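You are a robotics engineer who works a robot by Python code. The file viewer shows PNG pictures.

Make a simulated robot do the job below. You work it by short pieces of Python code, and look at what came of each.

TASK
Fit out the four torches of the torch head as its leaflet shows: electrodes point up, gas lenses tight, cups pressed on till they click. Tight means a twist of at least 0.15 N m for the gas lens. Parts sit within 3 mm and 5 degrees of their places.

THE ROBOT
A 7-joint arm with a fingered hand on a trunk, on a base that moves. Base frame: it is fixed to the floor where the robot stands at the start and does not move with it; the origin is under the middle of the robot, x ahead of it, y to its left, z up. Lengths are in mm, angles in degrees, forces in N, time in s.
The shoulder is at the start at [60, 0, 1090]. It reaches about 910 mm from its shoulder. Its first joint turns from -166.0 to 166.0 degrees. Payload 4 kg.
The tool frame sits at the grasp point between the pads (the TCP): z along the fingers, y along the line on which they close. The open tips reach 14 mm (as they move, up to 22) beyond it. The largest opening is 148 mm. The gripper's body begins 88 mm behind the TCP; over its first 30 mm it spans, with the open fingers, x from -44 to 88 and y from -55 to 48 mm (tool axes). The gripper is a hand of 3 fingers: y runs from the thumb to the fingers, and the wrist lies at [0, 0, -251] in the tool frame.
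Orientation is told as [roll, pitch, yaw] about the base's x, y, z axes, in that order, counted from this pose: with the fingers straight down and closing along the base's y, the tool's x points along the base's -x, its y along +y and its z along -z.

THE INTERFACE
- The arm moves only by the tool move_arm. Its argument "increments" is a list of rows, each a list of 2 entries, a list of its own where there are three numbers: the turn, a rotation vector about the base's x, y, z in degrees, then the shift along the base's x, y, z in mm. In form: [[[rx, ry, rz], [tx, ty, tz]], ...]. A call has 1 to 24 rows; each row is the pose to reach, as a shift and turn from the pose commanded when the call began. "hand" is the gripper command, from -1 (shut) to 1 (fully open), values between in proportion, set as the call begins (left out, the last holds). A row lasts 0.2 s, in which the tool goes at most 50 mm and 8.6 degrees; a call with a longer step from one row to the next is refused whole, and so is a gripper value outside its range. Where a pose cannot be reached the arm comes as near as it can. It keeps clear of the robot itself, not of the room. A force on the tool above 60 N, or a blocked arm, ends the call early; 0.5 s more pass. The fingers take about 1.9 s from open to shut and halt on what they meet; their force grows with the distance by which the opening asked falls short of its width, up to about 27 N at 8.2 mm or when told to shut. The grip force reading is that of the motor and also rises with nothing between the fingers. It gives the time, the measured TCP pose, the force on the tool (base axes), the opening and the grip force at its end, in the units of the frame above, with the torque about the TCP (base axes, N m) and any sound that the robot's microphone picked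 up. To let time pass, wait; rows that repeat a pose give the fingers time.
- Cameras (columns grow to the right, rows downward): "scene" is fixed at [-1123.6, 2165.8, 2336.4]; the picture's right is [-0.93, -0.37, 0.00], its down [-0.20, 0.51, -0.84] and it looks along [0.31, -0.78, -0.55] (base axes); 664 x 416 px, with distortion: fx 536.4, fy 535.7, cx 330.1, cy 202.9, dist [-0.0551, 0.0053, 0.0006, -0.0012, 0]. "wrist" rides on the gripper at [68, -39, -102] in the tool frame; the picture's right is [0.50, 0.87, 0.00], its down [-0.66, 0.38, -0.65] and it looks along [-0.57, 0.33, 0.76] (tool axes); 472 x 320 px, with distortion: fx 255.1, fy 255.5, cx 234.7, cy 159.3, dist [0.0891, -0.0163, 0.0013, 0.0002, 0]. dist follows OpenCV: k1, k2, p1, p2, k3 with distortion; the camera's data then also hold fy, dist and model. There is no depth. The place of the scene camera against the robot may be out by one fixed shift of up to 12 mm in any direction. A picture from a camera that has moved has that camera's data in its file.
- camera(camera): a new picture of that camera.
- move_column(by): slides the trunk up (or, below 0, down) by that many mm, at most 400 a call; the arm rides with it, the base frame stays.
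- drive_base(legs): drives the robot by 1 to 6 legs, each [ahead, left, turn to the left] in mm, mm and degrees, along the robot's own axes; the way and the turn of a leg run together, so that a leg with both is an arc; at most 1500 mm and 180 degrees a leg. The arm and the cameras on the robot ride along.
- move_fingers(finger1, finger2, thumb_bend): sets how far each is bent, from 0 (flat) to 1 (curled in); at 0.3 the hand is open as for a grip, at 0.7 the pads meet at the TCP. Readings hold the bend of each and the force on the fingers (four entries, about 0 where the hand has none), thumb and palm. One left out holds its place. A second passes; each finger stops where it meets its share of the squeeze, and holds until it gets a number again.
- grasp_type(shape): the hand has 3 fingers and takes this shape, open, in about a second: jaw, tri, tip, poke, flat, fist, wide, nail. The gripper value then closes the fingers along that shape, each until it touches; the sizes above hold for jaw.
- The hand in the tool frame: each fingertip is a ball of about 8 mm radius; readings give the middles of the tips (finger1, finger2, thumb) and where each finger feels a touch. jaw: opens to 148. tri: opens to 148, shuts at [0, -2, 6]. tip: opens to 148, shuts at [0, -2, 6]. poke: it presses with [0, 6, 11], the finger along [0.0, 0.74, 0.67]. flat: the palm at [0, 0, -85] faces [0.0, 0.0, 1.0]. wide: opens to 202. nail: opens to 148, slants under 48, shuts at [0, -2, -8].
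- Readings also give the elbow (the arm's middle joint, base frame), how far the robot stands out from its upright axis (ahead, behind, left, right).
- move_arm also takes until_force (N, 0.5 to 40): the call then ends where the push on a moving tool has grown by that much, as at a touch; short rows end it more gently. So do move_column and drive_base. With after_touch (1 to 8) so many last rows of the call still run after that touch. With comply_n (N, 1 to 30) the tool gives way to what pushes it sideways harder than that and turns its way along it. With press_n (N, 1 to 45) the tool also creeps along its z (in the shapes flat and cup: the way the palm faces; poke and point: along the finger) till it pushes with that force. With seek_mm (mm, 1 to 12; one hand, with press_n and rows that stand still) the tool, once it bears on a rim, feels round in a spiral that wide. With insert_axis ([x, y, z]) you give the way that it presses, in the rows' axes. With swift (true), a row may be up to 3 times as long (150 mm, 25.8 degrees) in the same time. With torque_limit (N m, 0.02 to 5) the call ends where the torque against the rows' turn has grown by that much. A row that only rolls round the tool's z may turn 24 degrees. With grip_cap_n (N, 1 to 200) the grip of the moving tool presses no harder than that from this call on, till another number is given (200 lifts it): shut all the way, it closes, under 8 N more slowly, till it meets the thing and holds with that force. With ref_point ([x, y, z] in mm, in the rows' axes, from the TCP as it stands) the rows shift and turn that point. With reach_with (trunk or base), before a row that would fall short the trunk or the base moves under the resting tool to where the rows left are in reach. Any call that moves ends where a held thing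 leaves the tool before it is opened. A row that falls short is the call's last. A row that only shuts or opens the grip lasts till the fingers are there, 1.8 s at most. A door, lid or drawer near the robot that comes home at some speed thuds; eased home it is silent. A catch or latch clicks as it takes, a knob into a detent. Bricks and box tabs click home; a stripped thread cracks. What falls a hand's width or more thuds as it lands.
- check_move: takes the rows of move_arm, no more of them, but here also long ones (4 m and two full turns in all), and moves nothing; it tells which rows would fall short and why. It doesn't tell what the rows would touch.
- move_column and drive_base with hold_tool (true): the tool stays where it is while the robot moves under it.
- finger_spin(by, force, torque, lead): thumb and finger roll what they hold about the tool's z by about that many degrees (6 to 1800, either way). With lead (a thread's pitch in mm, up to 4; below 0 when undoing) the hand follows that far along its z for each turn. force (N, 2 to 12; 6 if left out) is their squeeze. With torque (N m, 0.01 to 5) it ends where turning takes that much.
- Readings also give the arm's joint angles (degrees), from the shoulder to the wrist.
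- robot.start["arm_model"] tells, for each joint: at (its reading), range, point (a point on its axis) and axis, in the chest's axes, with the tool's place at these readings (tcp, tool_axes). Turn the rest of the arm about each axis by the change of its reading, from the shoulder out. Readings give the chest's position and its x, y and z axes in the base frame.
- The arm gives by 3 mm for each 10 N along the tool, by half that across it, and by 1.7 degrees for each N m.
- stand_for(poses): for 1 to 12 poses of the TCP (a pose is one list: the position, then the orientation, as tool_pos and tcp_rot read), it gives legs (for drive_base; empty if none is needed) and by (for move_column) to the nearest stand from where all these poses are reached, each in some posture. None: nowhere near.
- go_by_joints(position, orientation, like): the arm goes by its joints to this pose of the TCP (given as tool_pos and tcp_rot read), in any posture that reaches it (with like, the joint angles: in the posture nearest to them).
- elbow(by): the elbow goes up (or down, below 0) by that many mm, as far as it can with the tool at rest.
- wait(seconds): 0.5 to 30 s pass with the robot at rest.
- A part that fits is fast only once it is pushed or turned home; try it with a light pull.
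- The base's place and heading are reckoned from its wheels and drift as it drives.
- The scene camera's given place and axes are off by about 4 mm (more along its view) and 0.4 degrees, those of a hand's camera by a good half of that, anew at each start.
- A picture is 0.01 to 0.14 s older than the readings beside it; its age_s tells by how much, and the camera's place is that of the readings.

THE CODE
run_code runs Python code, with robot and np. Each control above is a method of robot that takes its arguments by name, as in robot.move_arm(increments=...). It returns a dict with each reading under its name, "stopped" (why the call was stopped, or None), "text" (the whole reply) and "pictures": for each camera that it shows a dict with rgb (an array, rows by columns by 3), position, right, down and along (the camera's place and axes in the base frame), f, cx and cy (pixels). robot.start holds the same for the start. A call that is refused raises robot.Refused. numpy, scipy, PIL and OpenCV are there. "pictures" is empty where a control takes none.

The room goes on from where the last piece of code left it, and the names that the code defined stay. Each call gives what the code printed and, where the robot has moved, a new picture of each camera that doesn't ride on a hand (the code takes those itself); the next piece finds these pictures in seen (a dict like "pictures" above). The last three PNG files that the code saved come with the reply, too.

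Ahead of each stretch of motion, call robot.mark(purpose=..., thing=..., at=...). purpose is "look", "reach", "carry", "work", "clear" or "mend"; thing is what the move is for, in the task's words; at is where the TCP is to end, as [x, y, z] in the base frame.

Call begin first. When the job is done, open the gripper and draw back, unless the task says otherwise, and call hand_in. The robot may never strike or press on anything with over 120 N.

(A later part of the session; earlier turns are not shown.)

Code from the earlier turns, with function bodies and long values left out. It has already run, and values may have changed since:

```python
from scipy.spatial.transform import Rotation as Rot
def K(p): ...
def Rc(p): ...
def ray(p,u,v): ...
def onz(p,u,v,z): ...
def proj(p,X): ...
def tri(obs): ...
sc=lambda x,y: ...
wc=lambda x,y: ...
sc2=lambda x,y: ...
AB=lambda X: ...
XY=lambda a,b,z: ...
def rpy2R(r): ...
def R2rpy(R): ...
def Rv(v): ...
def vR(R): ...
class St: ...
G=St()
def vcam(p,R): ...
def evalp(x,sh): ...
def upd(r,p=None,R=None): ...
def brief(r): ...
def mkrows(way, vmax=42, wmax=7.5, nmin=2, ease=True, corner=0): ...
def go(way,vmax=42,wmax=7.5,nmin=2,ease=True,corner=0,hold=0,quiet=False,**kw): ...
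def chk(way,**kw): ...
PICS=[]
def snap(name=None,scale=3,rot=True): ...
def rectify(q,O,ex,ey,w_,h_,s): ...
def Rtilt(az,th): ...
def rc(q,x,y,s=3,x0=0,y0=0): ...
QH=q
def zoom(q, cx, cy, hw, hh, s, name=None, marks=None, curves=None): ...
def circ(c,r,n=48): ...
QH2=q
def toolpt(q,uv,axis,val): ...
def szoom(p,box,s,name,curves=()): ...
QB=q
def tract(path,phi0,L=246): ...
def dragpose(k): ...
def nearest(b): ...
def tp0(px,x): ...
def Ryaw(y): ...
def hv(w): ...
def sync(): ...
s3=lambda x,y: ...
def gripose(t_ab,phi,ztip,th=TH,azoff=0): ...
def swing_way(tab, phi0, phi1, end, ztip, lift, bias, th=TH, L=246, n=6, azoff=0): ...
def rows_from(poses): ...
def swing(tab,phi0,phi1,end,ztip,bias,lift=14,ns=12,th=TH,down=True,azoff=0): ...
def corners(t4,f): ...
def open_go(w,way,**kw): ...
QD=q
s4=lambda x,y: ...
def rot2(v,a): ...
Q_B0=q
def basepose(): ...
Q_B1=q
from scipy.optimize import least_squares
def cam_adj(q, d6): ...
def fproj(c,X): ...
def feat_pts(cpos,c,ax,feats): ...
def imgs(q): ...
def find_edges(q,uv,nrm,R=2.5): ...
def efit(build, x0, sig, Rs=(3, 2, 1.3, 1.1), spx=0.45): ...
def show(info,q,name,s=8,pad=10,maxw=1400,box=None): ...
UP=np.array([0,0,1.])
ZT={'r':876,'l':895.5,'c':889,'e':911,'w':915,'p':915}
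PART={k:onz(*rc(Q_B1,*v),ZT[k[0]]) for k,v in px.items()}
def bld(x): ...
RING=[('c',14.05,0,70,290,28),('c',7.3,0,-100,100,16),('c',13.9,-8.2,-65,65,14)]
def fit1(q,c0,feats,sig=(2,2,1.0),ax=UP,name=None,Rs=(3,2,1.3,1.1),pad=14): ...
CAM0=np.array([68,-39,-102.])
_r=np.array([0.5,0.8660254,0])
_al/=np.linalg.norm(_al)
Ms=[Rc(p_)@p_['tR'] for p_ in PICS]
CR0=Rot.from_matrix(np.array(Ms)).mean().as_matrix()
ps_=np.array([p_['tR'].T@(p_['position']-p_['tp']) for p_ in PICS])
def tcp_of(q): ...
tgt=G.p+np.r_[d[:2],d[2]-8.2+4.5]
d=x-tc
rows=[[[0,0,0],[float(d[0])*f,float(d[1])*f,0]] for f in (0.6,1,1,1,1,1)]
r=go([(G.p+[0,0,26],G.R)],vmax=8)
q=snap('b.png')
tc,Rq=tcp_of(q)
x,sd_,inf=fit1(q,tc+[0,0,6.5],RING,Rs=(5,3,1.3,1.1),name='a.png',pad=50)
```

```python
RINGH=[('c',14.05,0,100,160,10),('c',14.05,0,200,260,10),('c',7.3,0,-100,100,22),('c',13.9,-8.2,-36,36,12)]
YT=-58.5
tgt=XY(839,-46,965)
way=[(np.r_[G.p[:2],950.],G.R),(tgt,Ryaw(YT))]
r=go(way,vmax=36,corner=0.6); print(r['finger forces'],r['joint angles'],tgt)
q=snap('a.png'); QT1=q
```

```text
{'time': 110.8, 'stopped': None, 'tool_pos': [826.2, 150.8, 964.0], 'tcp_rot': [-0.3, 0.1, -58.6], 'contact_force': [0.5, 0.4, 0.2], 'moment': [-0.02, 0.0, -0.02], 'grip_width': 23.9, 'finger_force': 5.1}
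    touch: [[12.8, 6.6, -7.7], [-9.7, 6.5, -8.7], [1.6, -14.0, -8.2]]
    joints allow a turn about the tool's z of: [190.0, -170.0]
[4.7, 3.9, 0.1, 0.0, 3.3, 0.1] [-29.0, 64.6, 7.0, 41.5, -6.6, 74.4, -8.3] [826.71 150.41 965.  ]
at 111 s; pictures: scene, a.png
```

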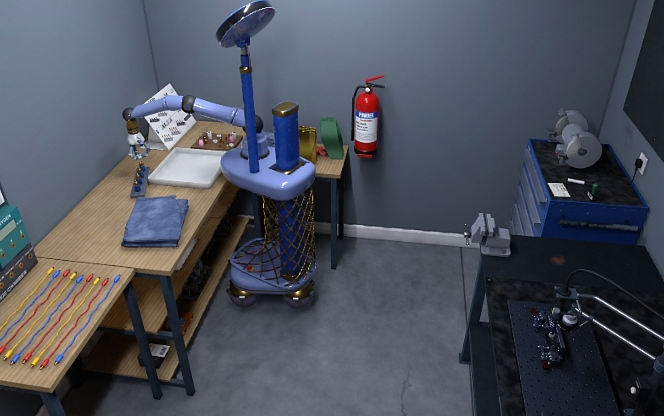

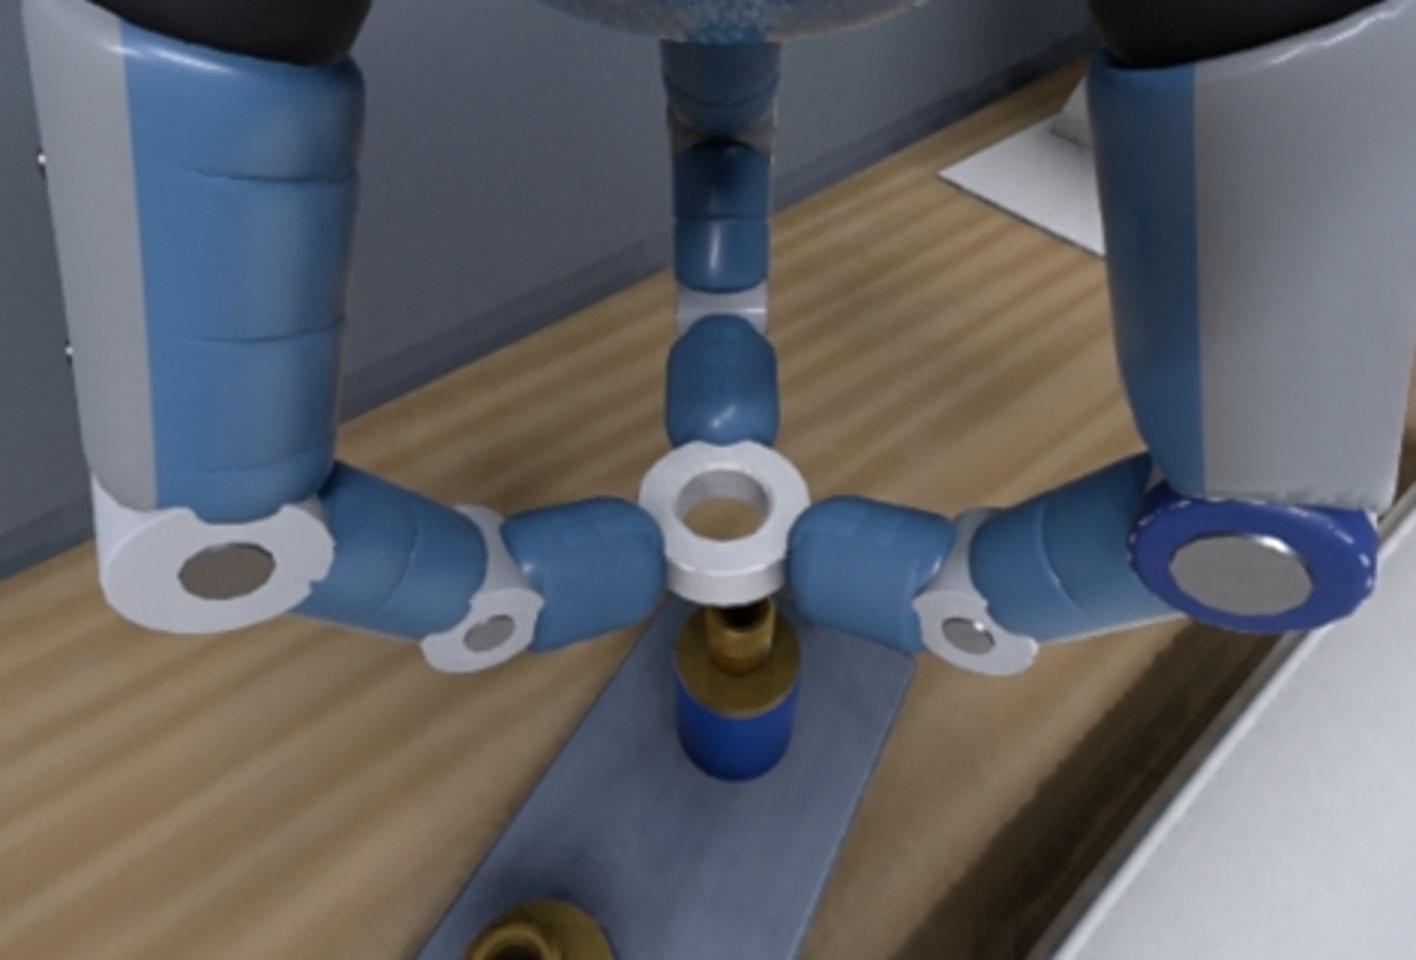

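```python
for i,p_ in enumerate(PICS): print(i,p_['tp'],p_['r'].get('grip_width'))
def near(tp): return PICS[int(np.argmin([np.linalg.norm(p_['tp']-tp) for p_ in PICS]))]
Qrow=near([880.6,510.3,951.9]);Qh3=near([913.1,270.9,954.1]);Qh1=near([829.5,302.4,943.8])
views=[(QH,(713,423)),(QH,(598,566)),(QH,(425,778)),(QH2,(331,602)),(QB,(768,714)),(Qrow,(990,237)),(Qrow,(879,377)),(Qrow,(718,587)),(Qh3,(717,601)),(QD,(571,718)),(Qh1,(706,571))]
C0=[onz(*rc(q_,*a),928) for q_,a in views]
def torchF(d):
    rb,hb,rs,rf,hf,hf2,rB,hB,rt,ht=d
    return [('c',rb,-hb,-180,160,16),('c',rt,-ht,110,250,8),('s',rs,-3,-13,5),('c',rf,-hf,70,125,5),('c',rf,-hf,235,290,5),('c',rf,-hf2,-65,65,14),('s',rB,-30,-54,8),('c',rB,-hB,-70,70,14)]
d0=np.array([4.3,0.6,7,14.2,20,23.5,15,58.5,6.2,0.3])
def bld(x): 
    F=torchF(x[:10]); return [(q_,q_,x[10+3*i:13+3*i],UP,F) for i,(q_,a) in enumerate(views)]
x,sd_,inf=efit(bld,np.r_[d0,np.concatenate(C0)],np.r_[.5,.5,.5,.5,1.5,1.5,.5,2,.5,.3,np.tile([3,3,1.2],len(views))],Rs=(4,3,2,1.3,1.1))
print(x[:10],sd_[:10],inf['rms']);print(x[10:].reshape(-1,3)); TD=x[:10]
show(inf,Qrow,'a.png');show(inf,QH2,'b.png');show(inf,Qh1,'c.png');
```

```text
0 [ 771.2 -260.7 1036.9] 147.7
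1 [ 807.9  -61.3 1036.1] 147.7
2 [796.5 397.9 969.6] 147.7
3 [853.9 406.6 904.5] 64.5
4 [865.1 408.8 881.3] 64.4
5 [865.9 410.2 881.1] 49.2
6 [863.6 409.9 886. ] 49.4
7 [856.6 398.  885.9] 49.4
8 [790.3 296.5 996.8] 73.9
9 [898.8 310.8 998.1] 73.9
10 [903.5 306.4 896.8] 27.4
11 [903.2 307.  897.3] 26.6
12 [890.6 306.7 907.9] 26.2
13 [817.2 280.2 923. ] 12.4
14 [829.5 302.4 943.8] 41.9
15 [832.  292.4 899. ] 23.2
16 [830.1 287.8 903. ] 23.3
17 [831.2 289.4 901.9] 44.7
18 [831.2 309.5 892.2] 43.4
19 [832.3 298.3 901.2] 44.0
20 [934.5 294.8 897.1] 22.6
21 [880.6 510.3 951.9] 45.5
22 [720.7 355.6 896.9] 24.9
23 [913.1 270.9 954.1] 47.0
24 [827.4 149.  894. ] 24.5
25 [ 790.7  133.7 1030.6] 46.2
26 [ 766.2 -263.7 1028.5] 46.2
27 [ 611.8 -251.5 1004.5] 133.1
28 [ 618.  -254.7  904.2] 46.5
29 [ 618.  -254.7  904.4] 38.1
30 [ 616.9 -258.1  870.3] 39.3
31 [ 616.9 -256.5  869.7] 38.0
32 [ 617.4 -257.   896. ] 23.6
33 [826.2 150.8 964. ] 23.9
[ 4.16  0.93  6.96 13.86 18.13 22.14 14.7  57.31  6.29  0.35] [0.04 0.25 0.04 0.06 0.29 0.29 0.05 0.37 0.12 0.24] 0.35672528356196054
[[905.02 305.69 927.01]
 [897.75 377.82 927.53]
 [891.17 449.58 927.71]
 [891.03 450.25 929.11]
 [903.27 308.42 927.98]
 [919.21 366.39 927.18]
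 [904.25 436.73 926.97]
 [888.7  507.37 927.61]
 [915.45 270.69 929.17]
 [825.49 149.49 928.81]
 [831.57 301.72 928.71]]
at 111 s; pictures: a.png, b.png, c.png
```

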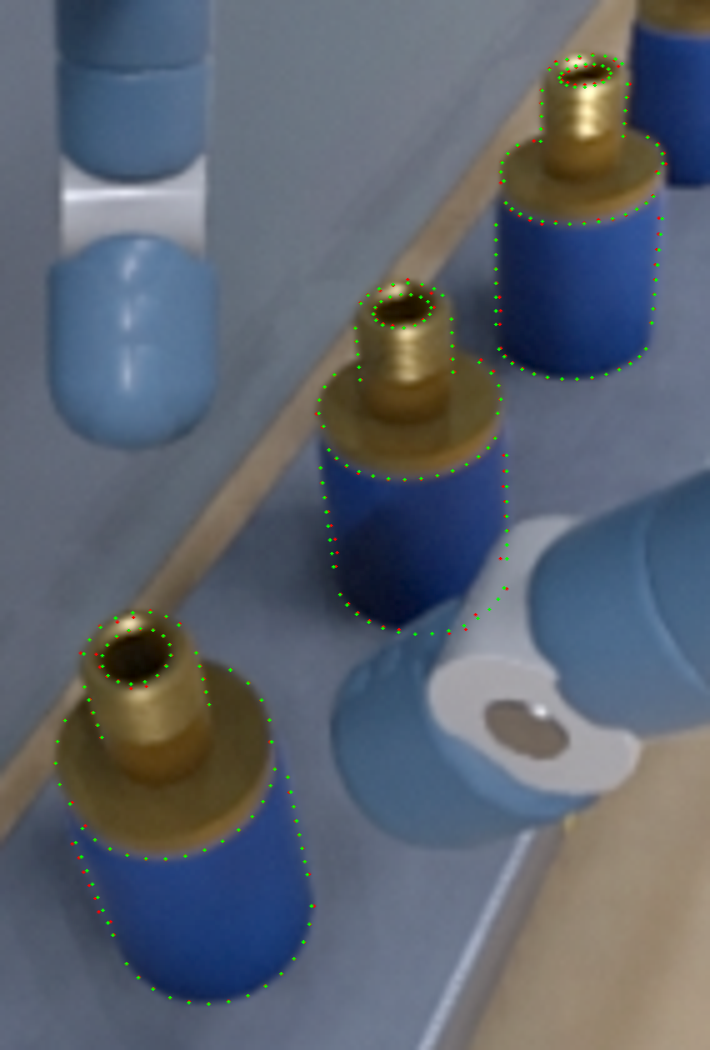

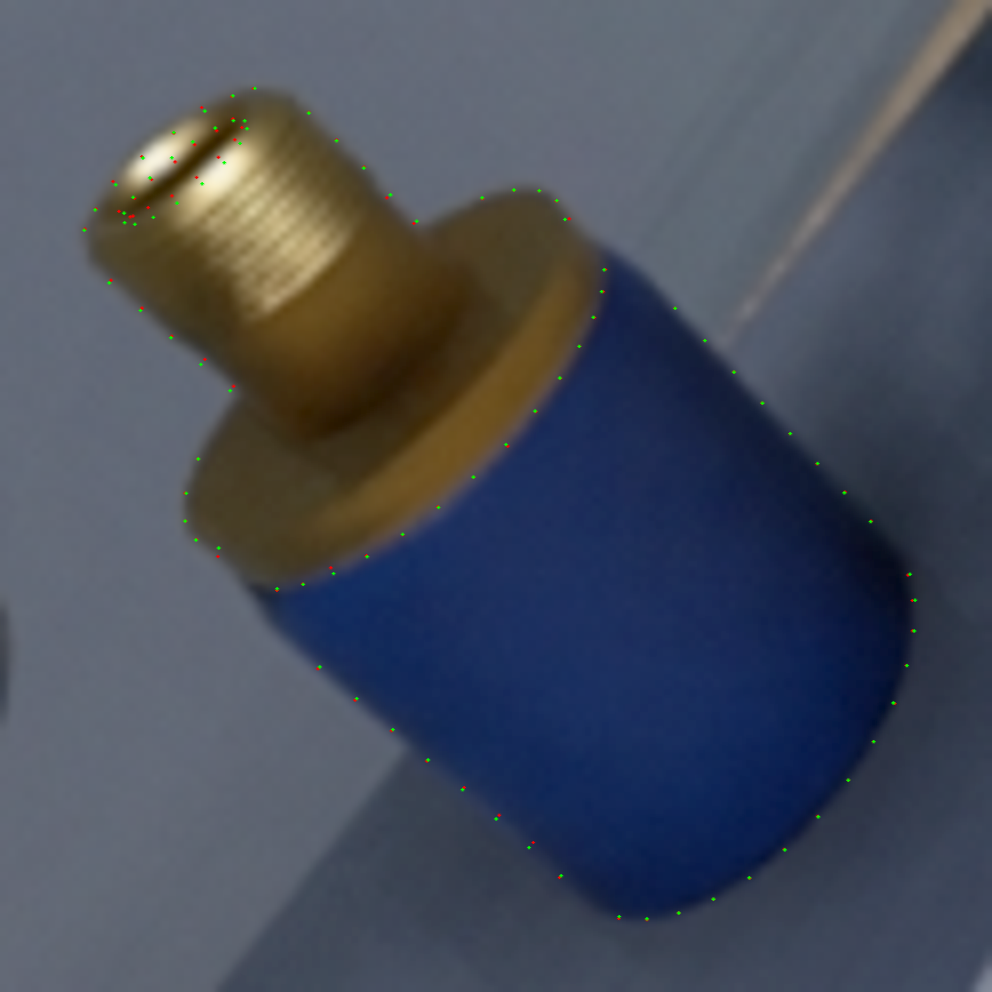

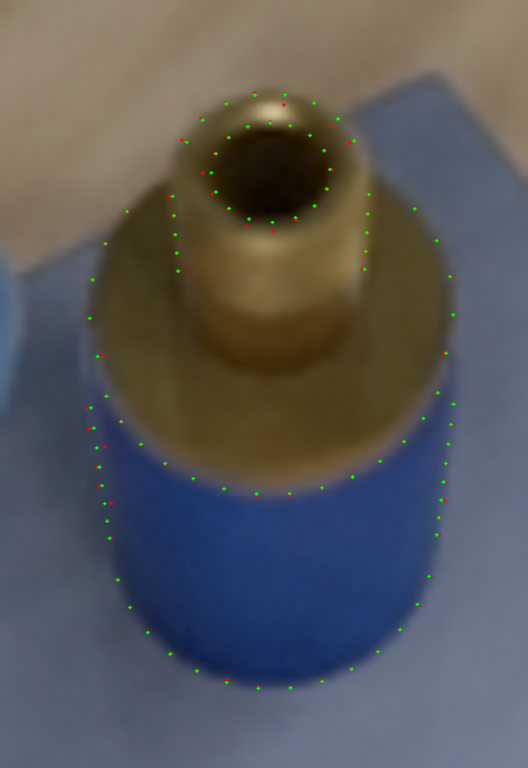

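```python
rb,hb,rs,rf,hf,hf2,rB,hB,rt,ht=TD
T_FULL=torchF(TD)
T_LOW=[('c',rf,-hf,60,100,5),('c',rf,-hf,260,300,5),('c',rf,-hf2,-65,65,20),('s',rB,-32,-54,10),('c',rB,-hB,-70,70,20)]
ZTOP=928.3
def rel(q,Tc,TF,Hc,HF,name='a.png',sigT=(2,2,0.8),sigH=(1.5,1.5,0.7),Rs=(4,2.5,1.3,1.1),pad=16):
    tc,Rq=tcp_of(q); H0=tc+Rq@np.array(Hc)
    x,sd_,inf=efit(lambda x:[(q,q,x[:3],UP,TF),(q,q,x[3:6],-Rq[:,2],HF)],np.r_[Tc,H0],np.r_[sigT,sigH],Rs=Rs)
    if name: show(inf,q,name,pad=pad)
    Ht=Rq.T@(x[3:6]-tc)
    print('target',x[:3],sd_[:3],'held(tool)',Ht,sd_[3:],'gap',x[:3]-x[3:6],'rms',round(inf['rms'],2))
    return x[:3],Ht,x[:3]-x[3:6]
T1=onz(*rc(q,741,605),ZTOP)
T1,Hh,gap=rel(q,T1,T_LOW,[0.15,-2.0,-7.3],RINGH)
```

```text
target [827.62 142.85 928.87] [0.19 0.14 0.59] held(tool) [ 0.24 -2.26 -7.35] [0.19 0.12 0.29] gap [  3.57  -7.09 -42.34] rms 0.32
at 111 s; pictures: a.png
```

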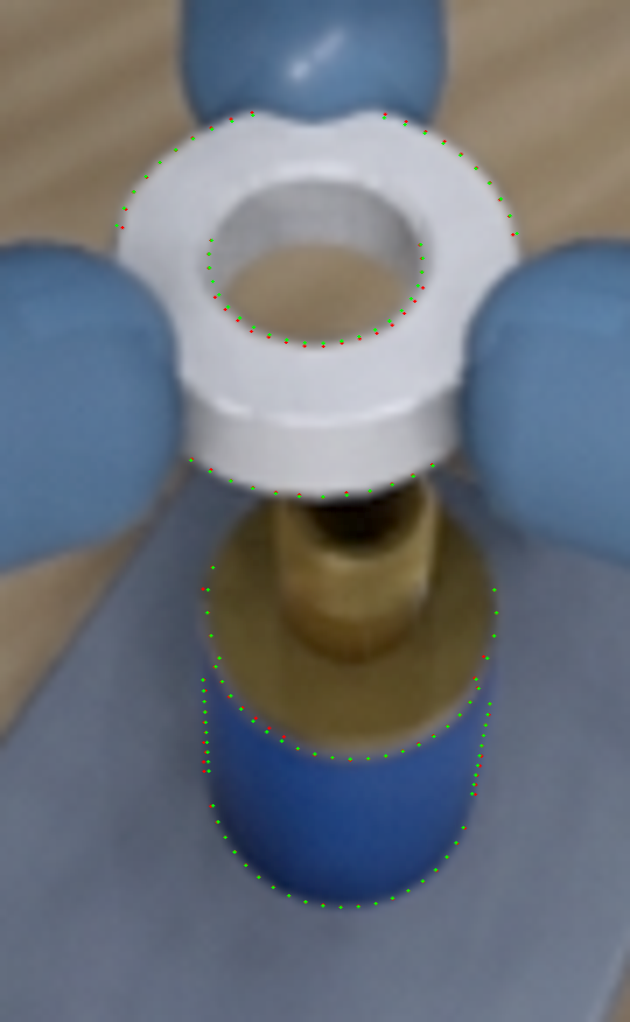

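```python
def shift(d,**kw):
    return go([(G.p+np.array(d,float),G.R)],**kw)
r=go([(G.p+[gap[0],gap[1],-18],G.R),(G.p+[gap[0],gap[1],gap[2]+8.2+4],G.R)],vmax=10)
q=snap()
T_LOW2=[('c',rf,-hf2,-50,50,20),('s',rB,-44,-55,6),('c',rB,-hB,-70,70,24)]
T1b,Hh,gap=rel(q,T1,T_LOW2,Hh,RINGH,pad=24)
```

```text
{'time': 112.1, 'stopped': None, 'tool_pos': [829.1, 144.0, 934.1], 'tcp_rot': [-0.2, 0.1, -58.6], 'contact_force': [0.0, -0.4, -0.6], 'moment': [0.03, -0.04, 0.0], 'grip_width': 23.9, 'finger_force': 4.7}
    touch: [[12.0, 5.6, -8.1], [-9.8, 7.1, -9.1], [1.5, -14.0, -9.3]]
    joints allow a turn about the tool's z of: [190.0, -170.0]
target [827.82 143.49 929.59] [0.2  0.13 0.55] held(tool) [ 0.24 -2.25 -7.36] [0.19 0.12 0.29] gap [  0.01   0.54 -13.33] rms 0.29
at 112 s; pictures: scene, a.png
```

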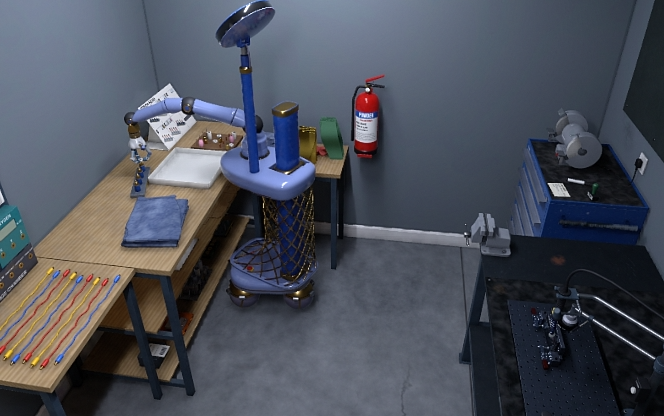

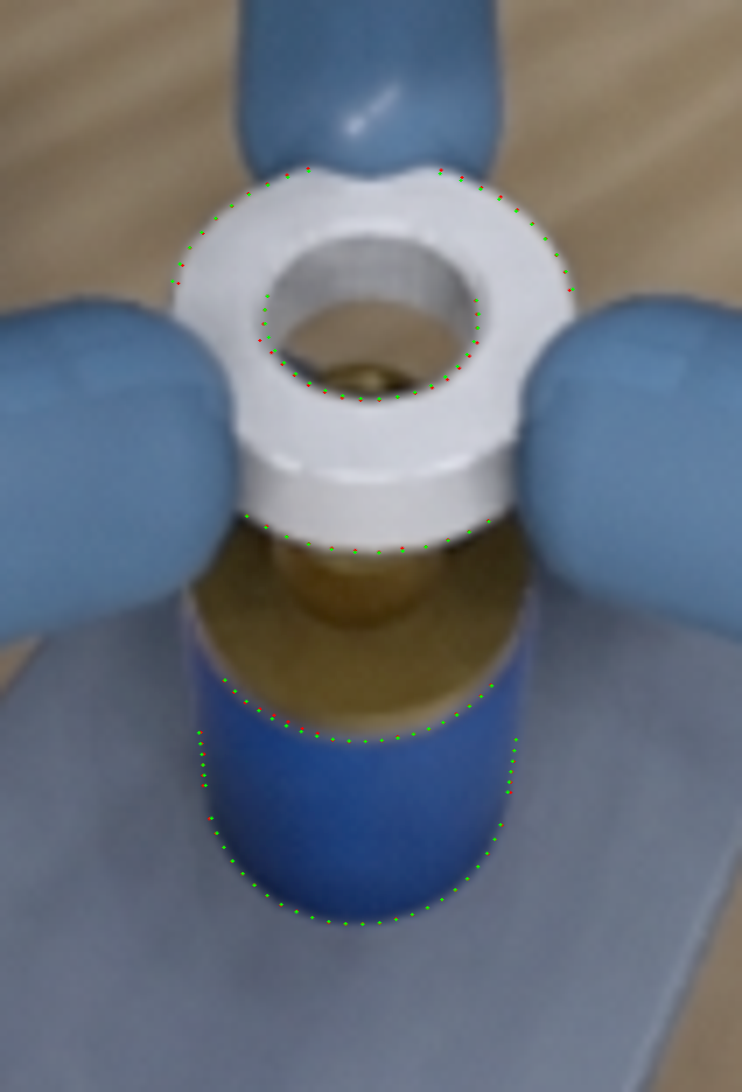

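```python
def descend(dxy,steps,force,**kw):
    z=-np.cumsum(steps); rows=[[[0,0,0],[round(float(dxy[0]),2),round(float(dxy[1]),2),round(float(v),2)]] for v in z]
    aim=G.p+np.r_[dxy[:2],z[-1]]; r=robot.move_arm(increments=rows,until_force=force,**kw); upd(r,aim,G.R); brief(r); return r
r=descend(gap[:2],[1.5,1.5,1.5,1.5,1.5,2,3,3,3,2,1.5,1],2.5); print(r['finger forces'])
q=snap()
T1c,Hh2,gap=rel(q,T1b,[('c',rf,-hf2,-35,35,14),('s',rB,-46,-55,5),('c',rB,-hB,-70,70,24),('c',rb,-hb,-180,160,16),('c',rt,-ht,110,250,8)],Hh,RINGH[:2]+RINGH[3:],pad=24)
```

```text
{'time': 114.7, 'stopped': None, 'tool_pos': [831.5, 144.5, 911.0], 'tcp_rot': [-0.2, 0.1, -58.6], 'contact_force': [-1.6, 0.9, -0.1], 'moment': [-0.01, -0.05, 0.01], 'grip_width': 23.9, 'finger_force': 5.1}
    touch: [[12.4, 6.0, -9.0], [-9.8, 7.3, -9.5], [0.6, -15.5, -8.5]]
    joints allow a turn about the tool's z of: [190.0, -170.0]
[5.8, 3.4, 0.0, 0.0, 3.5, 0.0]
target [828.16 144.21 928.8 ] [0.12 0.09 0.22] held(tool) [ 0.01 -2.15 -7.3 ] [0.19 0.13 0.27] gap [-0.68  0.72  8.98] rms 0.27
at 115 s; pictures: scene, a.png
```

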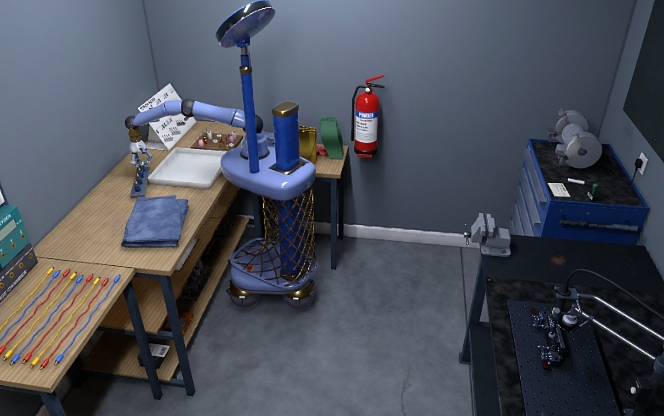

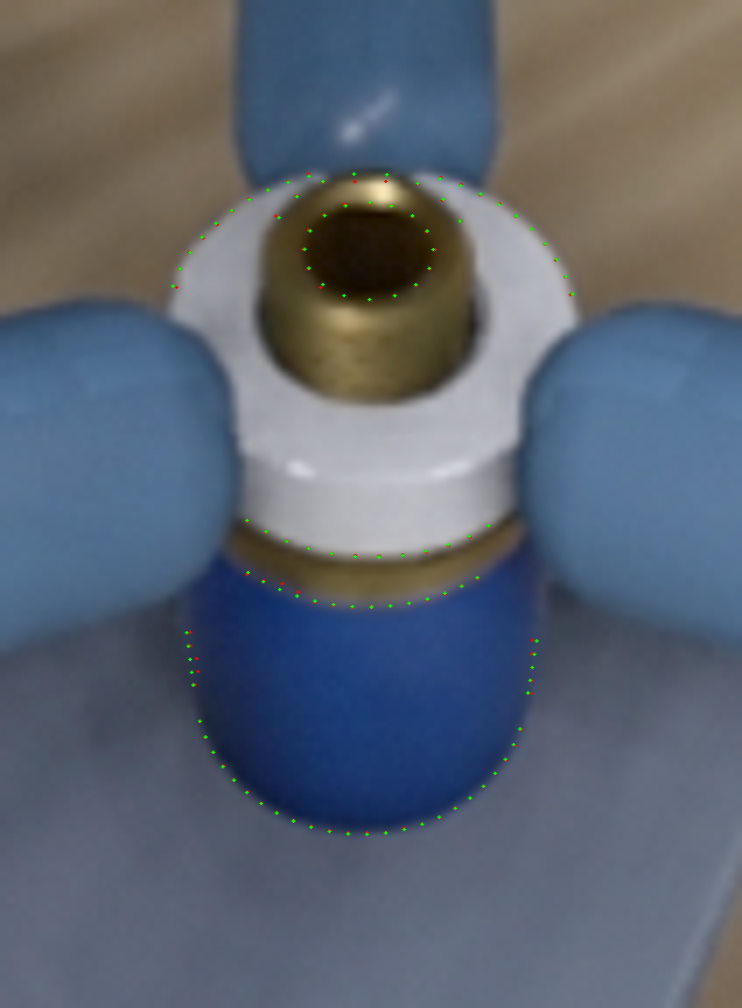

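```python
r=descend([-0.6,0.6],[1,1,0.7],2.5); print(r['finger forces'],r.get('touch'))
q=snap()
T_RING=[('c',rf,-hf2,-35,35,14),('s',rB,-46,-55,5),('c',rB,-hB,-70,70,24),('c',rb,-hb,-180,160,16),('c',rt,-ht,110,250,8)]
T1c,Hh2,gap=rel(q,T1b,T_RING,Hh,RINGH[:2]+RINGH[3:],pad=24)
# hand model for clearance
def finger_pts(r_tip,shape):
    if shape=='nail': J=[(36,-95),(np.interp(r_tip,[9,20,28,40],[52,59,64,68]),np.interp(r_tip,[9,28],[-42,-46])),(r_tip+20.5,-15.5),(r_tip,-8)]
    else: J=[(36,-95),(np.interp(r_tip,[10,20,45,82],[47,52.6,65,66]),np.interp(r_tip,[10,20,45,82],[-40,-41.4,-47,-48])),(np.interp(r_tip,[10,20,45,82],[25,32,52,79]),-15),(r_tip,6)]
    rad=[13,12.5,10,9.5]; P=[]
    for i in range(3):
        for s in np.linspace(0,1,8): P.append((*(np.array(J[i])*(1-s)+np.array(J[i+1])*s),rad[i]*(1-s)+rad[i+1]*s))
    P=np.array(P); out=[]
    for a in (30,150,270): out.append(np.c_[P[:,0]*np.cos(np.radians(a)),P[:,0]*np.sin(np.radians(a)),P[:,1],P[:,2]])
    return np.vstack(out)
RAD={'r':14,'l':11.5,'c':4,'e':1.6,'w':14.5,'p':14.5}
GONE={'rC'}
def clearance(k,yaw,z,rt_,shape,parts=None):
    R=Ryaw(yaw);best=(99,None)
    for rr in rt_:
        F=finger_pts(rr,shape);X=np.r_[PART[k][:2],z]+F[:,:3]@R.T
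        for j,c in PART.items():
            if j==k or j in GONE: continue
            dr=np.maximum(np.linalg.norm(X[:,:2]-c[:2],axis=1)-RAD[j[0]],0);dz=np.maximum(X[:,2]-c[2]-1,0)
            d=(np.hypot(dr,dz)-F[:,3]).min()
            if d<best[0]: best=(d,j)
    return best
for k in ('rA','rB','rD'):
    print(k,[(y,round(clearance(k,y,869.5,(28,20),'nail')[0],1)) for y in range(-160,-39,10)])
```

```text
{'time': 115.8, 'stopped': "stopped in row 3: the force on the tool changed by as much as was asked; the commanded pose now lies on the row's line, as far along as the tool got", 'tool_pos': [830.8, 144.6, 912.0], 'tcp_rot': [-0.2, 0.1, -58.6], 'contact_force': [0.7, 0.2, 0.2], 'moment': [0.01, 0.03, 0.02], 'grip_width': 24.0, 'finger_force': 4.8}
    touch: [[10.2, 5.8, -8.9], [-11.3, 7.3, -8.9], [1.1, -14.0, -9.0]]
    joints allow a turn about the tool's z of: [190.0, -170.0]
    stopped in row 3: the force on the tool changed by as much as was asked; the commanded pose now lies on the row's line, as far along as the tool got
[5.6, 4.3, 0.0, 0.0, 3.5, 0.1] [[10.2, 5.8, -8.9], [-11.3, 7.3, -8.9], [1.1, -14.0, -9.0]]
target [826.74 142.91 928.9 ] [0.13 0.09 0.23] held(tool) [-0.23 -1.98 -7.31] [0.19 0.13 0.27] gap [-0.79  0.29  9.6 ] rms 0.31
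rA [(-160, np.float64(3.6)), (-150, np.float64(-1.2)), (-140, np.float64(-2.9)), (-130, np.float64(0.7)), (-120, np.float64(-8.2)), (-110, np.float64(-12.5)), (-100, np.float64(-12.5)), (-90, np.float64(-12.5)), (-80, np.float64(-4.6)), (-70, np.float64(-3.6)), (-60, np.float64(-1.8)), (-50, np.float64(2.7)), (-40, np.float64(3.6))]
rB [(-160, np.float64(-10.8)), (-150, np.float64(-7.7)), (-140, np.float64(-9.4)), (-130, np.float64(-4.9)), (-120, np.float64(-10.7)), (-110, np.float64(-10.7)), (-100, np.float64(-10.7)), (-90, np.float64(-9.5)), (-80, np.float64(-10.0)), (-70, np.float64(-11.5)), (-60, np.float64(-12.5)), (-50, np.float64(-12.5)), (-40, np.float64(-10.8))]
rD [(-160, np.float64(-6.1)), (-150, np.float64(-5.5)), (-140, np.float64(1.5)), (-130, np.float64(4.4)), (-120, np.float64(-2.6)), (-110, np.float64(-10.4)), (-100, np.float64(-12.1)), (-90, np.float64(-12.5)), (-80, np.float64(-12.1)), (-70, np.float64(-10.7)), (-60, np.float64(-10.7)), (-50, np.float64(-10.7)), (-40, np.float64(-6.1))]
at 116 s; pictures: scene, a.png
```

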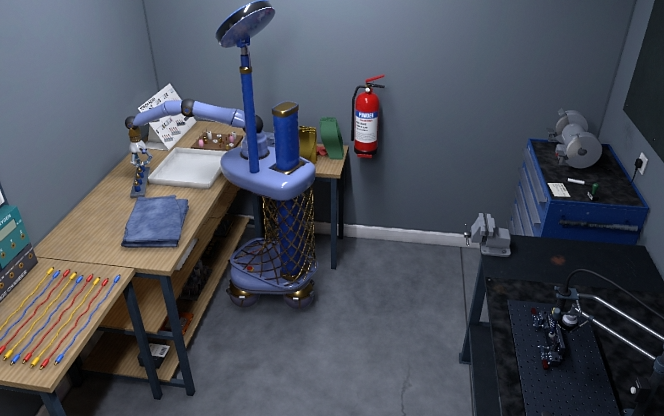

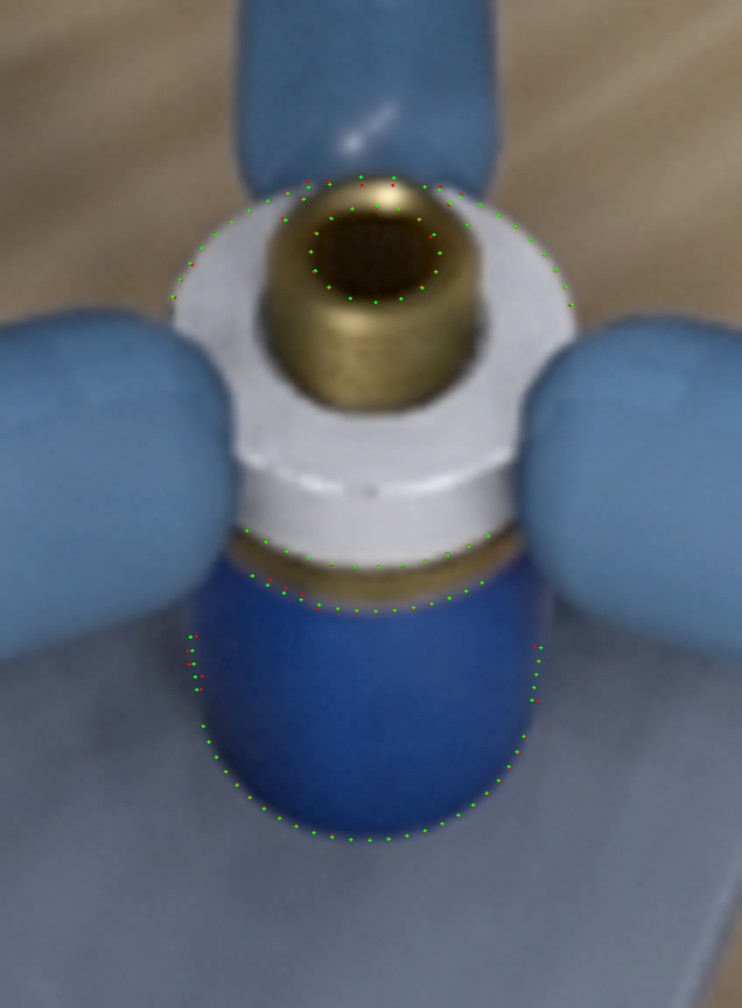

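```python
QB2=PICS[29];QB3=PICS[30];QB4=PICS[32]
pts={'l1':[(Q_B1,473,538),(Q_B0,938,760),(QB2,380,291),(QB4,363,266)],'l2':[(Q_B1,504,621),(Q_B0,991,894),(QB2,419,384),(QB3,348,254),(QB4,402,360)],
'l3':[(Q_B1,765,544),(Q_B0,1325,887),(QB2,803,300),(QB3,814,172),(QB4,806,275)],'l4':[(Q_B1,1040,788)],
'c1':[(Q_B1,831,399),(Q_B0,1366,672),(QB2,885,162),(QB3,904,47),(QB4,889,137)],'c2':[(Q_B1,836,492),(Q_B0,1399,821),(QB2,899,255),(QB3,924,136),(QB4,904,231)],
'c3':[(Q_B1,841,608),(QB2,919,382),(QB3,951,263),(QB4,925,359)],'c4':[(Q_B1,850,759),(QB3,994,460)],
'e1':[(Q_B1,460,335),(Q_B0,917,502),(QB2,374,54)],'e2':[(Q_B1,419,424)],'e3':[(Q_B1,371,541),(Q_B0,856,757)],'e4':[(Q_B1,298,692),(QB4,3,403)],
'w1':[(Q_B1,534,431),(QB2,470,155),(QB4,455,127)],'w2':[(Q_B1,955,397),(QB2,1071,115)],'p1':[(Q_B1,410,724)],'p2':[(Q_B1,981,496)],
'rA':[(Q_B1,681,439),(Q_B0,1141,664)],'rB':[(Q_B1,671,586),(Q_B0,1157,879)],'rC':[(Q_B1,699,776),(QB2,712,602),(QB3,704,510)],'rD':[(Q_B1,1019,683)]}
cams=[Q_B0,Q_B1,QB2,QB3,QB4];keys=list(pts);types='rlcewp'
def ba(x):
    cs={id(c):cam_adj(c,x[6*i:6*i+6]) for i,c in enumerate(cams)};zs=x[30:36];out=[]
    for j,k in enumerate(keys):
        X=np.r_[x[36+2*j:38+2*j],zs[types.index(k[0])]]
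        for c,u_,v_ in pts[k]: out.append((fproj(cs[id(c)],X[None])[0]-rc(c,u_,v_)[1:])/(0.9 if k[0]=='e' else 0.4))
    return np.r_[np.concatenate(out),x[:30]/np.tile([.7,.7,.7,.15,.15,.15],5),(zs[0]-877)/0.6,(zs[5]-zs[4])/0.5]
x0=np.r_[np.zeros(30),[ZT[t] for t in types],np.concatenate([PART[k][:2] for k in keys])]
s_=least_squares(ba,x0);x=s_.x;print(x[:30].reshape(5,6),x[30:36],np.sqrt(np.mean(s_.fun**2)))
for j,k in enumerate(keys): PART[k]=np.r_[x[36+2*j:38+2*j],x[30+types.index(k[0])]]; print(k,PART[k])
for sh,z in (('nail',869.5),('jaw',883)):
  for k in ('rA','rB','rD'):
    L_=[(round(float(clearance(k,y,z,(26.5,20),sh)[0]),1),y,clearance(k,y,z,(26.5,20),sh)[1]) for y in range(-165,-44,3)]
    print(sh,k,sorted(L_)[::-1][:5])
```

```text
[[-0.12 -0.17 -0.52  0.02 -0.07  0.02]
 [ 0.03 -0.18  0.91 -0.09 -0.06 -0.01]
 [-0.42  0.33 -0.18  0.03  0.04 -0.02]
 [-0.16 -0.12  0.25 -0.05  0.08  0.04]
 [ 0.66  0.14 -0.54  0.07 -0.11 -0.01]] [877.06 896.53 888.92 913.54 910.88 910.88] 0.42747206933151677
l1 [ 710.17 -308.6   896.53]
l2 [ 686.49 -281.44  896.53]
l3 [ 612.72 -329.44  896.53]
l4 [ 526.78 -268.86  896.53]
c1 [ 601.22 -413.24  888.92]
c2 [ 592.43 -364.58  888.92]
c3 [ 583.86 -315.75  888.92]
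c4 [ 575.47 -266.52  888.92]
e1 [ 748.74 -388.1   913.54]
e2 [ 740.67 -339.55  913.54]
e3 [ 731.03 -289.58  913.54]
e4 [ 722.96 -240.73  913.54]
w1 [ 702.   -347.83  910.88]
w2 [ 556.29 -401.87  910.88]
p1 [ 691.09 -239.83  910.88]
p2 [ 546.17 -355.16  910.88]
rA [ 659.35 -388.08  877.06]
rB [ 643.52 -317.67  877.06]
rC [ 617.11 -256.12  877.06]
rD [ 525.6  -309.45  877.06]
nail rA [(4.3, -159, 'rB'), (3.6, -162, 'rB'), (3.4, -51, 'rB'), (3.2, -45, 'rB'), (3.2, -48, 'rB')]
nail rB [(-3.2, -156, 'l3'), (-4.1, -129, 'l2'), (-5.1, -153, 'l1'), (-5.4, -132, 'l1'), (-5.9, -159, 'w1')]
nail rD [(7.1, -135, 'c3'), (4.9, -132, 'p2'), (4.5, -138, 'c3'), (2.5, -129, 'p2'), (2.0, -141, 'c3')]
jaw rA [(18.0, -45, 'rB'), (18.0, -165, 'rB'), (17.0, -48, 'c1'), (16.6, -162, 'l3'), (15.8, -51, 'c1')]
jaw rB [(5.1, -135, 'l2'), (4.6, -138, 'l3'), (3.4, -141, 'l3'), (3.3, -132, 'l2'), (2.2, -144, 'l3')]
jaw rD [(6.6, -138, 'l4'), (6.2, -135, 'p2'), (5.0, -141, 'l4'), (3.9, -132, 'p2'), (3.3, -144, 'l4')]
at 116 s; pictures: none, as the robot has not moved
```

```python
TOR={1:np.array([827.6,143.6,928.9])}
ax_h=np.array([np.cos(np.radians(121.0)),np.sin(np.radians(121.0)),0])
for i in (2,3,4): TOR[i]=TOR[1]+72*(i-1)*ax_h
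X2=onz(*rc(QT1,515,957),928.9); print(X2,TOR[2])
robot.mark(purpose='clear',thing='insulator ring',at=[829,144,960])
r=robot.grasp_type(shape='tip'); upd(r); brief(r)
def to_part(k,yaw,width,zh,thing,zsafe=945,zup=None,release=None,zat=None):
    c=PART[k]; robot.mark(purpose='reach',thing=thing,at=[round(c[0]),round(c[1]),round(zat or c[2])])
    zup=zup or max(G.p[2]+35,955)
    way=[(np.r_[G.p[:2],zup],G.R),(np.r_[c[:2],max(zsafe,zh+12)],Ryaw(yaw)),(np.r_[c[:2],zh],Ryaw(yaw))]
    if release: r=open_go(width,way,vmax=44,corner=0.45)
    else: r=go(way,vmax=44,corner=0.45,hand=hv(width))
    return snap()
q=to_part('rA',-45,37,915,'insulator ring',zup=965)
x,sd_,inf=fit1(q,PART['rA'],RING,name='a.png',Rs=(5,3,1.3,1.1),pad=60); tc,Rq=tcp_of(q); print(x,sd_,inf['rms'],x-tc,G.last['fingertips'])
```

```text
[791.68 202.89 928.9 ] [790.52 205.32 928.9 ]
{'time': 116.7, 'stopped': None, 'tool_pos': [830.8, 144.7, 912.1], 'tcp_rot': [-0.2, 0.1, -58.6], 'contact_force': [-0.3, 0.1, 0.2], 'moment': [0.01, 0.01, 0.03], 'grip_width': 142.3, 'finger_force': 0.0}
{'time': 120.5, 'stopped': None, 'tool_pos': [658.3, -390.3, 913.6], 'tcp_rot': [0.0, -0.1, -45.2], 'contact_force': [0.4, -0.3, 0.1], 'moment': [0.0, 0.01, 0.04], 'grip_width': 37.8, 'finger_force': 0.1}
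    joints allow a turn about the tool's z of: [290.0, -130.0]
[ 661.01 -390.3   878.52] [0.23 0.08 0.42] 0.21832833798681553 [  2.6    1.   -37.17] [[23.5, 13.3, 5.8], [-22.9, 12.9, 6.6], [0.0, -26.9, 5.3]]
at 120 s; pictures: scene, a.png
```

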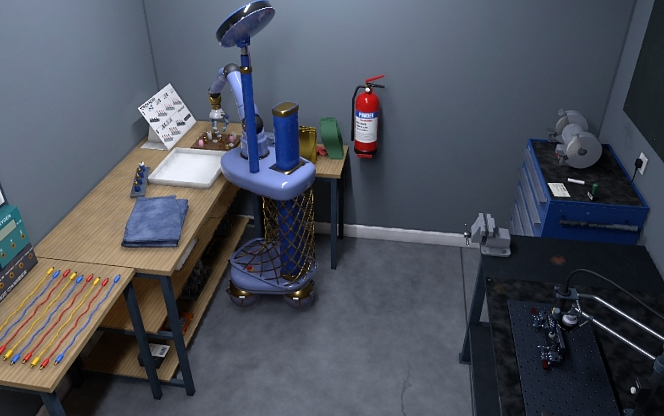

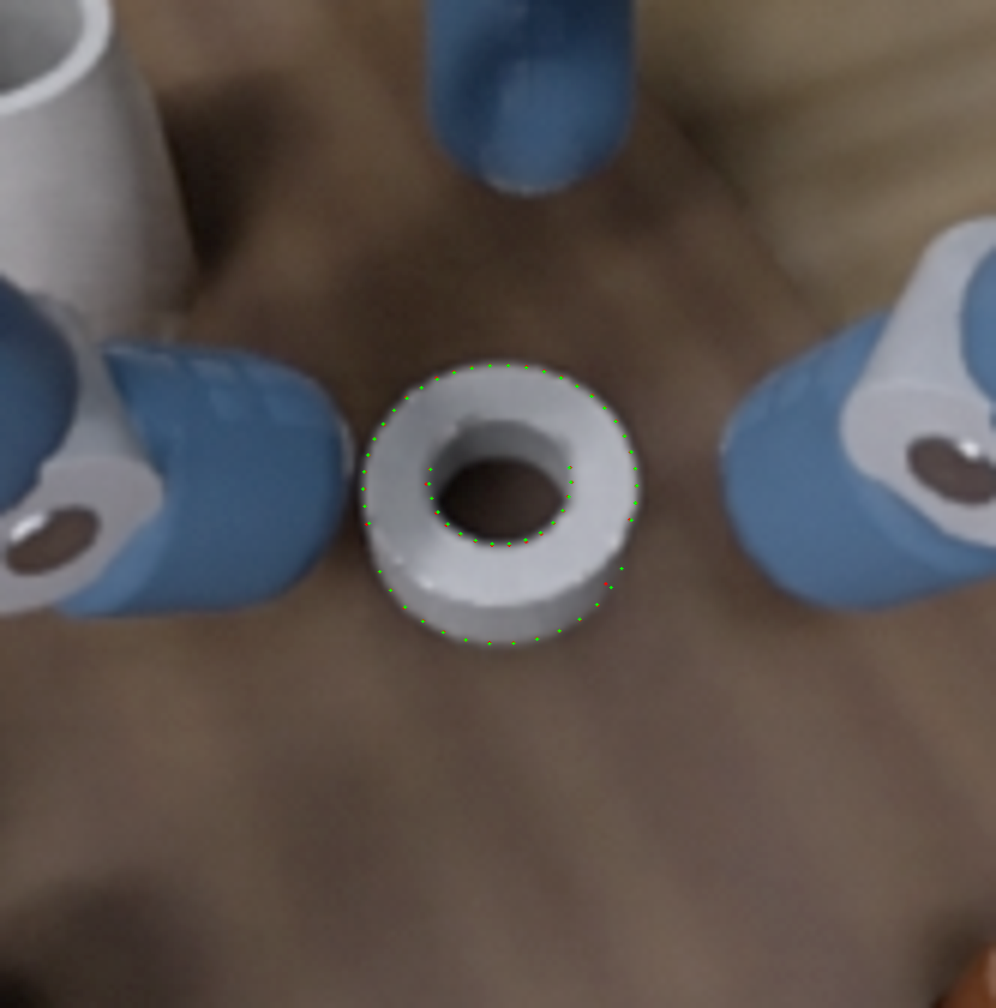

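```python
HOFF=np.array([0.2,-1.8,0])
Z0=[[0,0,0],[0,0,0]]
def pick_ring(k,x,q):
    tc,Rq=tcp_of(q); d=x-tc-Rq@HOFF; d[2]+=7.5+0.8
    r=go([(G.p+[d[0],d[1],d[2]+14],G.R),(G.p+d,G.R)],vmax=11,quiet=True)
    r=robot.move_arm(increments=[Z0]*4,press_n=3); upd(r); brief(r)
    r=robot.move_arm(increments=[Z0]*2,press_n=3,hand=-1,grip_cap_n=5); upd(r); brief(r); print(r['finger forces'],r['fingertips'])
    GONE.add(k)
pick_ring('rA',x,q)
TOR[2]=np.array([791.3,204.3,928.9])
robot.mark(purpose='carry',thing='insulator ring',at=(TOR[2]+[0,0,-5]).round().tolist())
r=go([(G.p+[0,0,24],G.R)],vmax=9); print(r['finger forces'],r['fingertips'])
q=snap()
tc,Rq=tcp_of(q)
x,sd_,inf=fit1(q,tc+Rq@[0.2,-2,7],RINGH,Rs=(5,3,1.3,1.1),name='a.png',pad=40);  print(x,sd_,inf['rms'],Rq.T@(x-tc))
```

```text
{'time': 122.5, 'stopped': None, 'tool_pos': [662.7, -386.0, 885.4], 'tcp_rot': [0.0, -0.2, -45.2], 'contact_force': [0.5, 0.7, 3.0], 'moment': [0.03, -0.04, 0.03], 'grip_width': 37.4, 'finger_force': 0.0}
    mean force: [0.17, 0.13, 2.42]
    touch: [[23.0, 12.1, 15.2], [-22.2, 12.1, 15.0], -]
    joints allow a turn about the tool's z of: [290.0, -130.0]
{'time': 123.6, 'stopped': None, 'tool_pos': [662.7, -386.1, 885.1], 'tcp_rot': [0.0, -0.2, -45.2], 'contact_force': [0.4, 0.1, 2.1], 'moment': [-0.05, 0.02, 0.02], 'grip_width': 23.6, 'finger_force': 4.8}
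    mean force: [0.65, -0.21, 3.21]
    touch: [[12.6, 6.6, 7.2], [-11.0, 8.1, 6.8], [1.2, -15.2, 8.9]]
    joints allow a turn about the tool's z of: [290.0, -130.0]
[4.2, 4.1, 0.0, 0.1, 4.7, 0.1] [[17.7, 10.4, 5.8], [-16.8, 8.8, 5.8], [0.0, -17.6, 6.2]]
{'time': 124.7, 'stopped': None, 'tool_pos': [663.1, -385.7, 906.7], 'tcp_rot': [0.0, -0.2, -45.2], 'contact_force': [-0.4, 0.2, 0.0], 'moment': [-0.01, 0.0, -0.01], 'grip_width': 24.5, 'finger_force': 5.2}
    touch: [[11.6, 7.1, 6.5], [-11.6, 8.4, 5.9], [1.8, -11.6, 6.1]]
    joints allow a turn about the tool's z of: [290.0, -130.0]
[4.3, 4.1, 0.0, 0.0, 3.8, 0.0] [[17.7, 10.4, 5.8], [-15.9, 9.2, 5.1], [-0.1, -18.1, 5.0]]
[ 660.94 -384.85  900.34] [0.22 0.09 0.34] 0.2753610509304034 [ 0.36 -0.24  7.7 ]
at 125 s; pictures: scene, a.png
```

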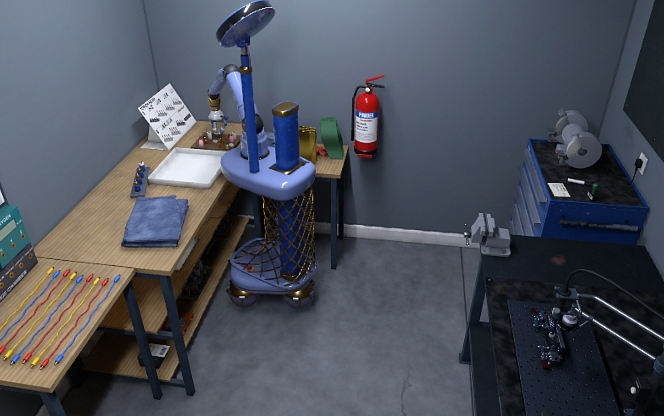

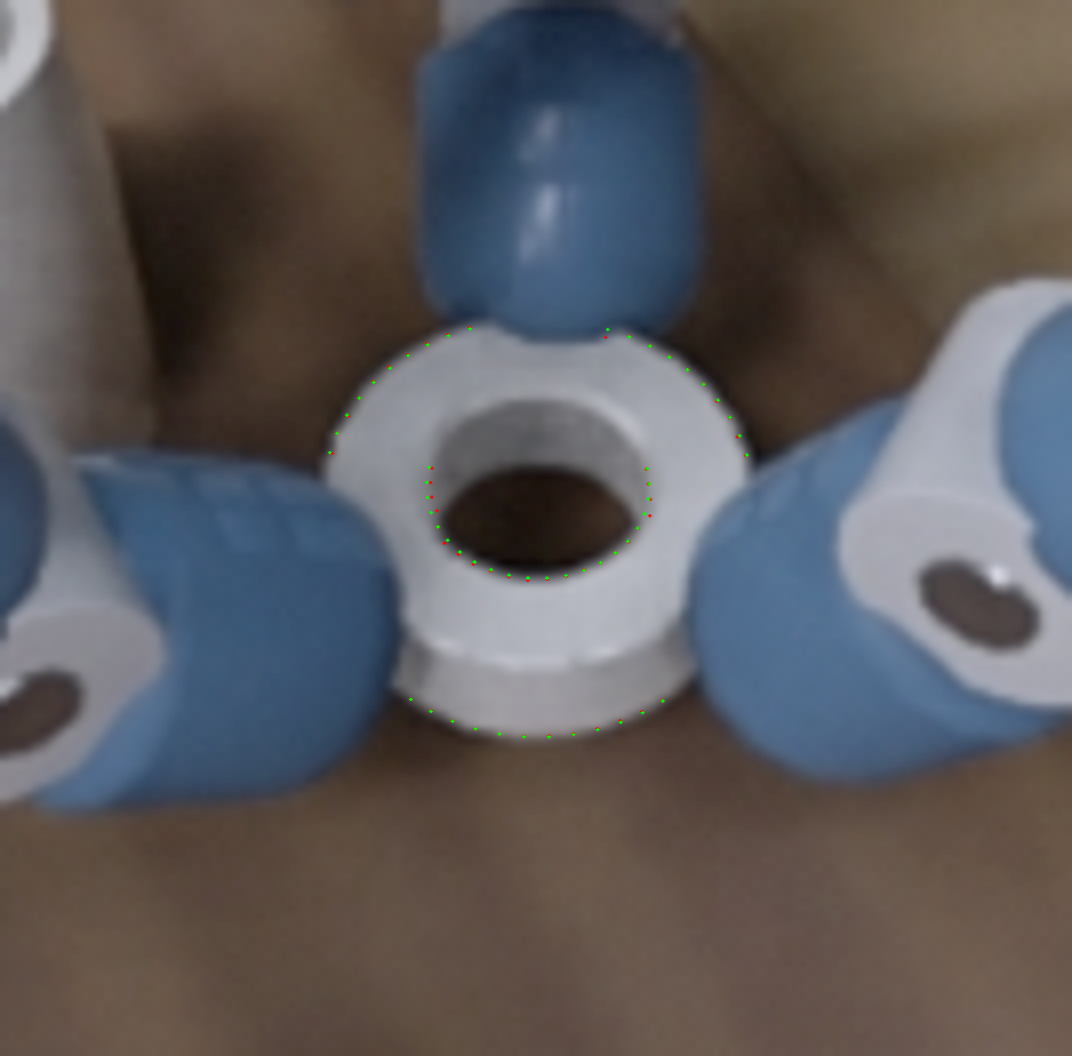

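```python
def resync(q=None):
    m=G.mp if q is None else 0.5*(G.mp+tcp_of(q)[0]); e=m-G.p
    G.p=G.p+np.where(abs(e)>1.5,e,0.4*e)
def to_torch(i,Hh,zh,ztrav,yaw=None,vmax=40):
    R=Ryaw(YT if yaw is None else yaw); c=TOR[i][:2]-(R@np.r_[Hh[:2],0])[:2]
    way=[(np.r_[G.p[:2],max(G.p[2]+10,ztrav-8)],G.R),(np.r_[c,ztrav],R),(np.r_[c,zh],R)]
    r=go(way,vmax=vmax,corner=0.4); print(r['finger forces']); return snap()
Hh=Rq.T@(x-tc); resync(q)
q=to_torch(2,Hh,951,968)
Tn,Hh,gap=rel(q,TOR[2],T_LOW2,Hh,RINGH,pad=24,Rs=(6,4,2.5,1.3,1.1))
```

```text
{'time': 129.0, 'stopped': None, 'tool_pos': [792.9, 203.6, 951.8], 'tcp_rot': [0.0, 0.3, -58.2], 'contact_force': [-0.5, 0.1, -0.4], 'moment': [0.01, 0.01, -0.01], 'grip_width': 24.7, 'finger_force': 5.3}
    touch: [[12.6, 6.9, 5.6], [-11.0, 8.6, 6.3], [1.9, -11.2, 6.2]]
    joints allow a turn about the tool's z of: [190.0, -180.0]
[4.1, 3.4, 0.0, 0.0, 3.5, 0.0]
target [790.07 204.52 928.97] [0.2  0.13 0.63] held(tool) [ 0.48 -0.07  7.83] [0.2  0.12 0.33] gap [ -2.05   0.96 -14.9 ] rms 0.31
at 129 s; pictures: scene, a.png
```

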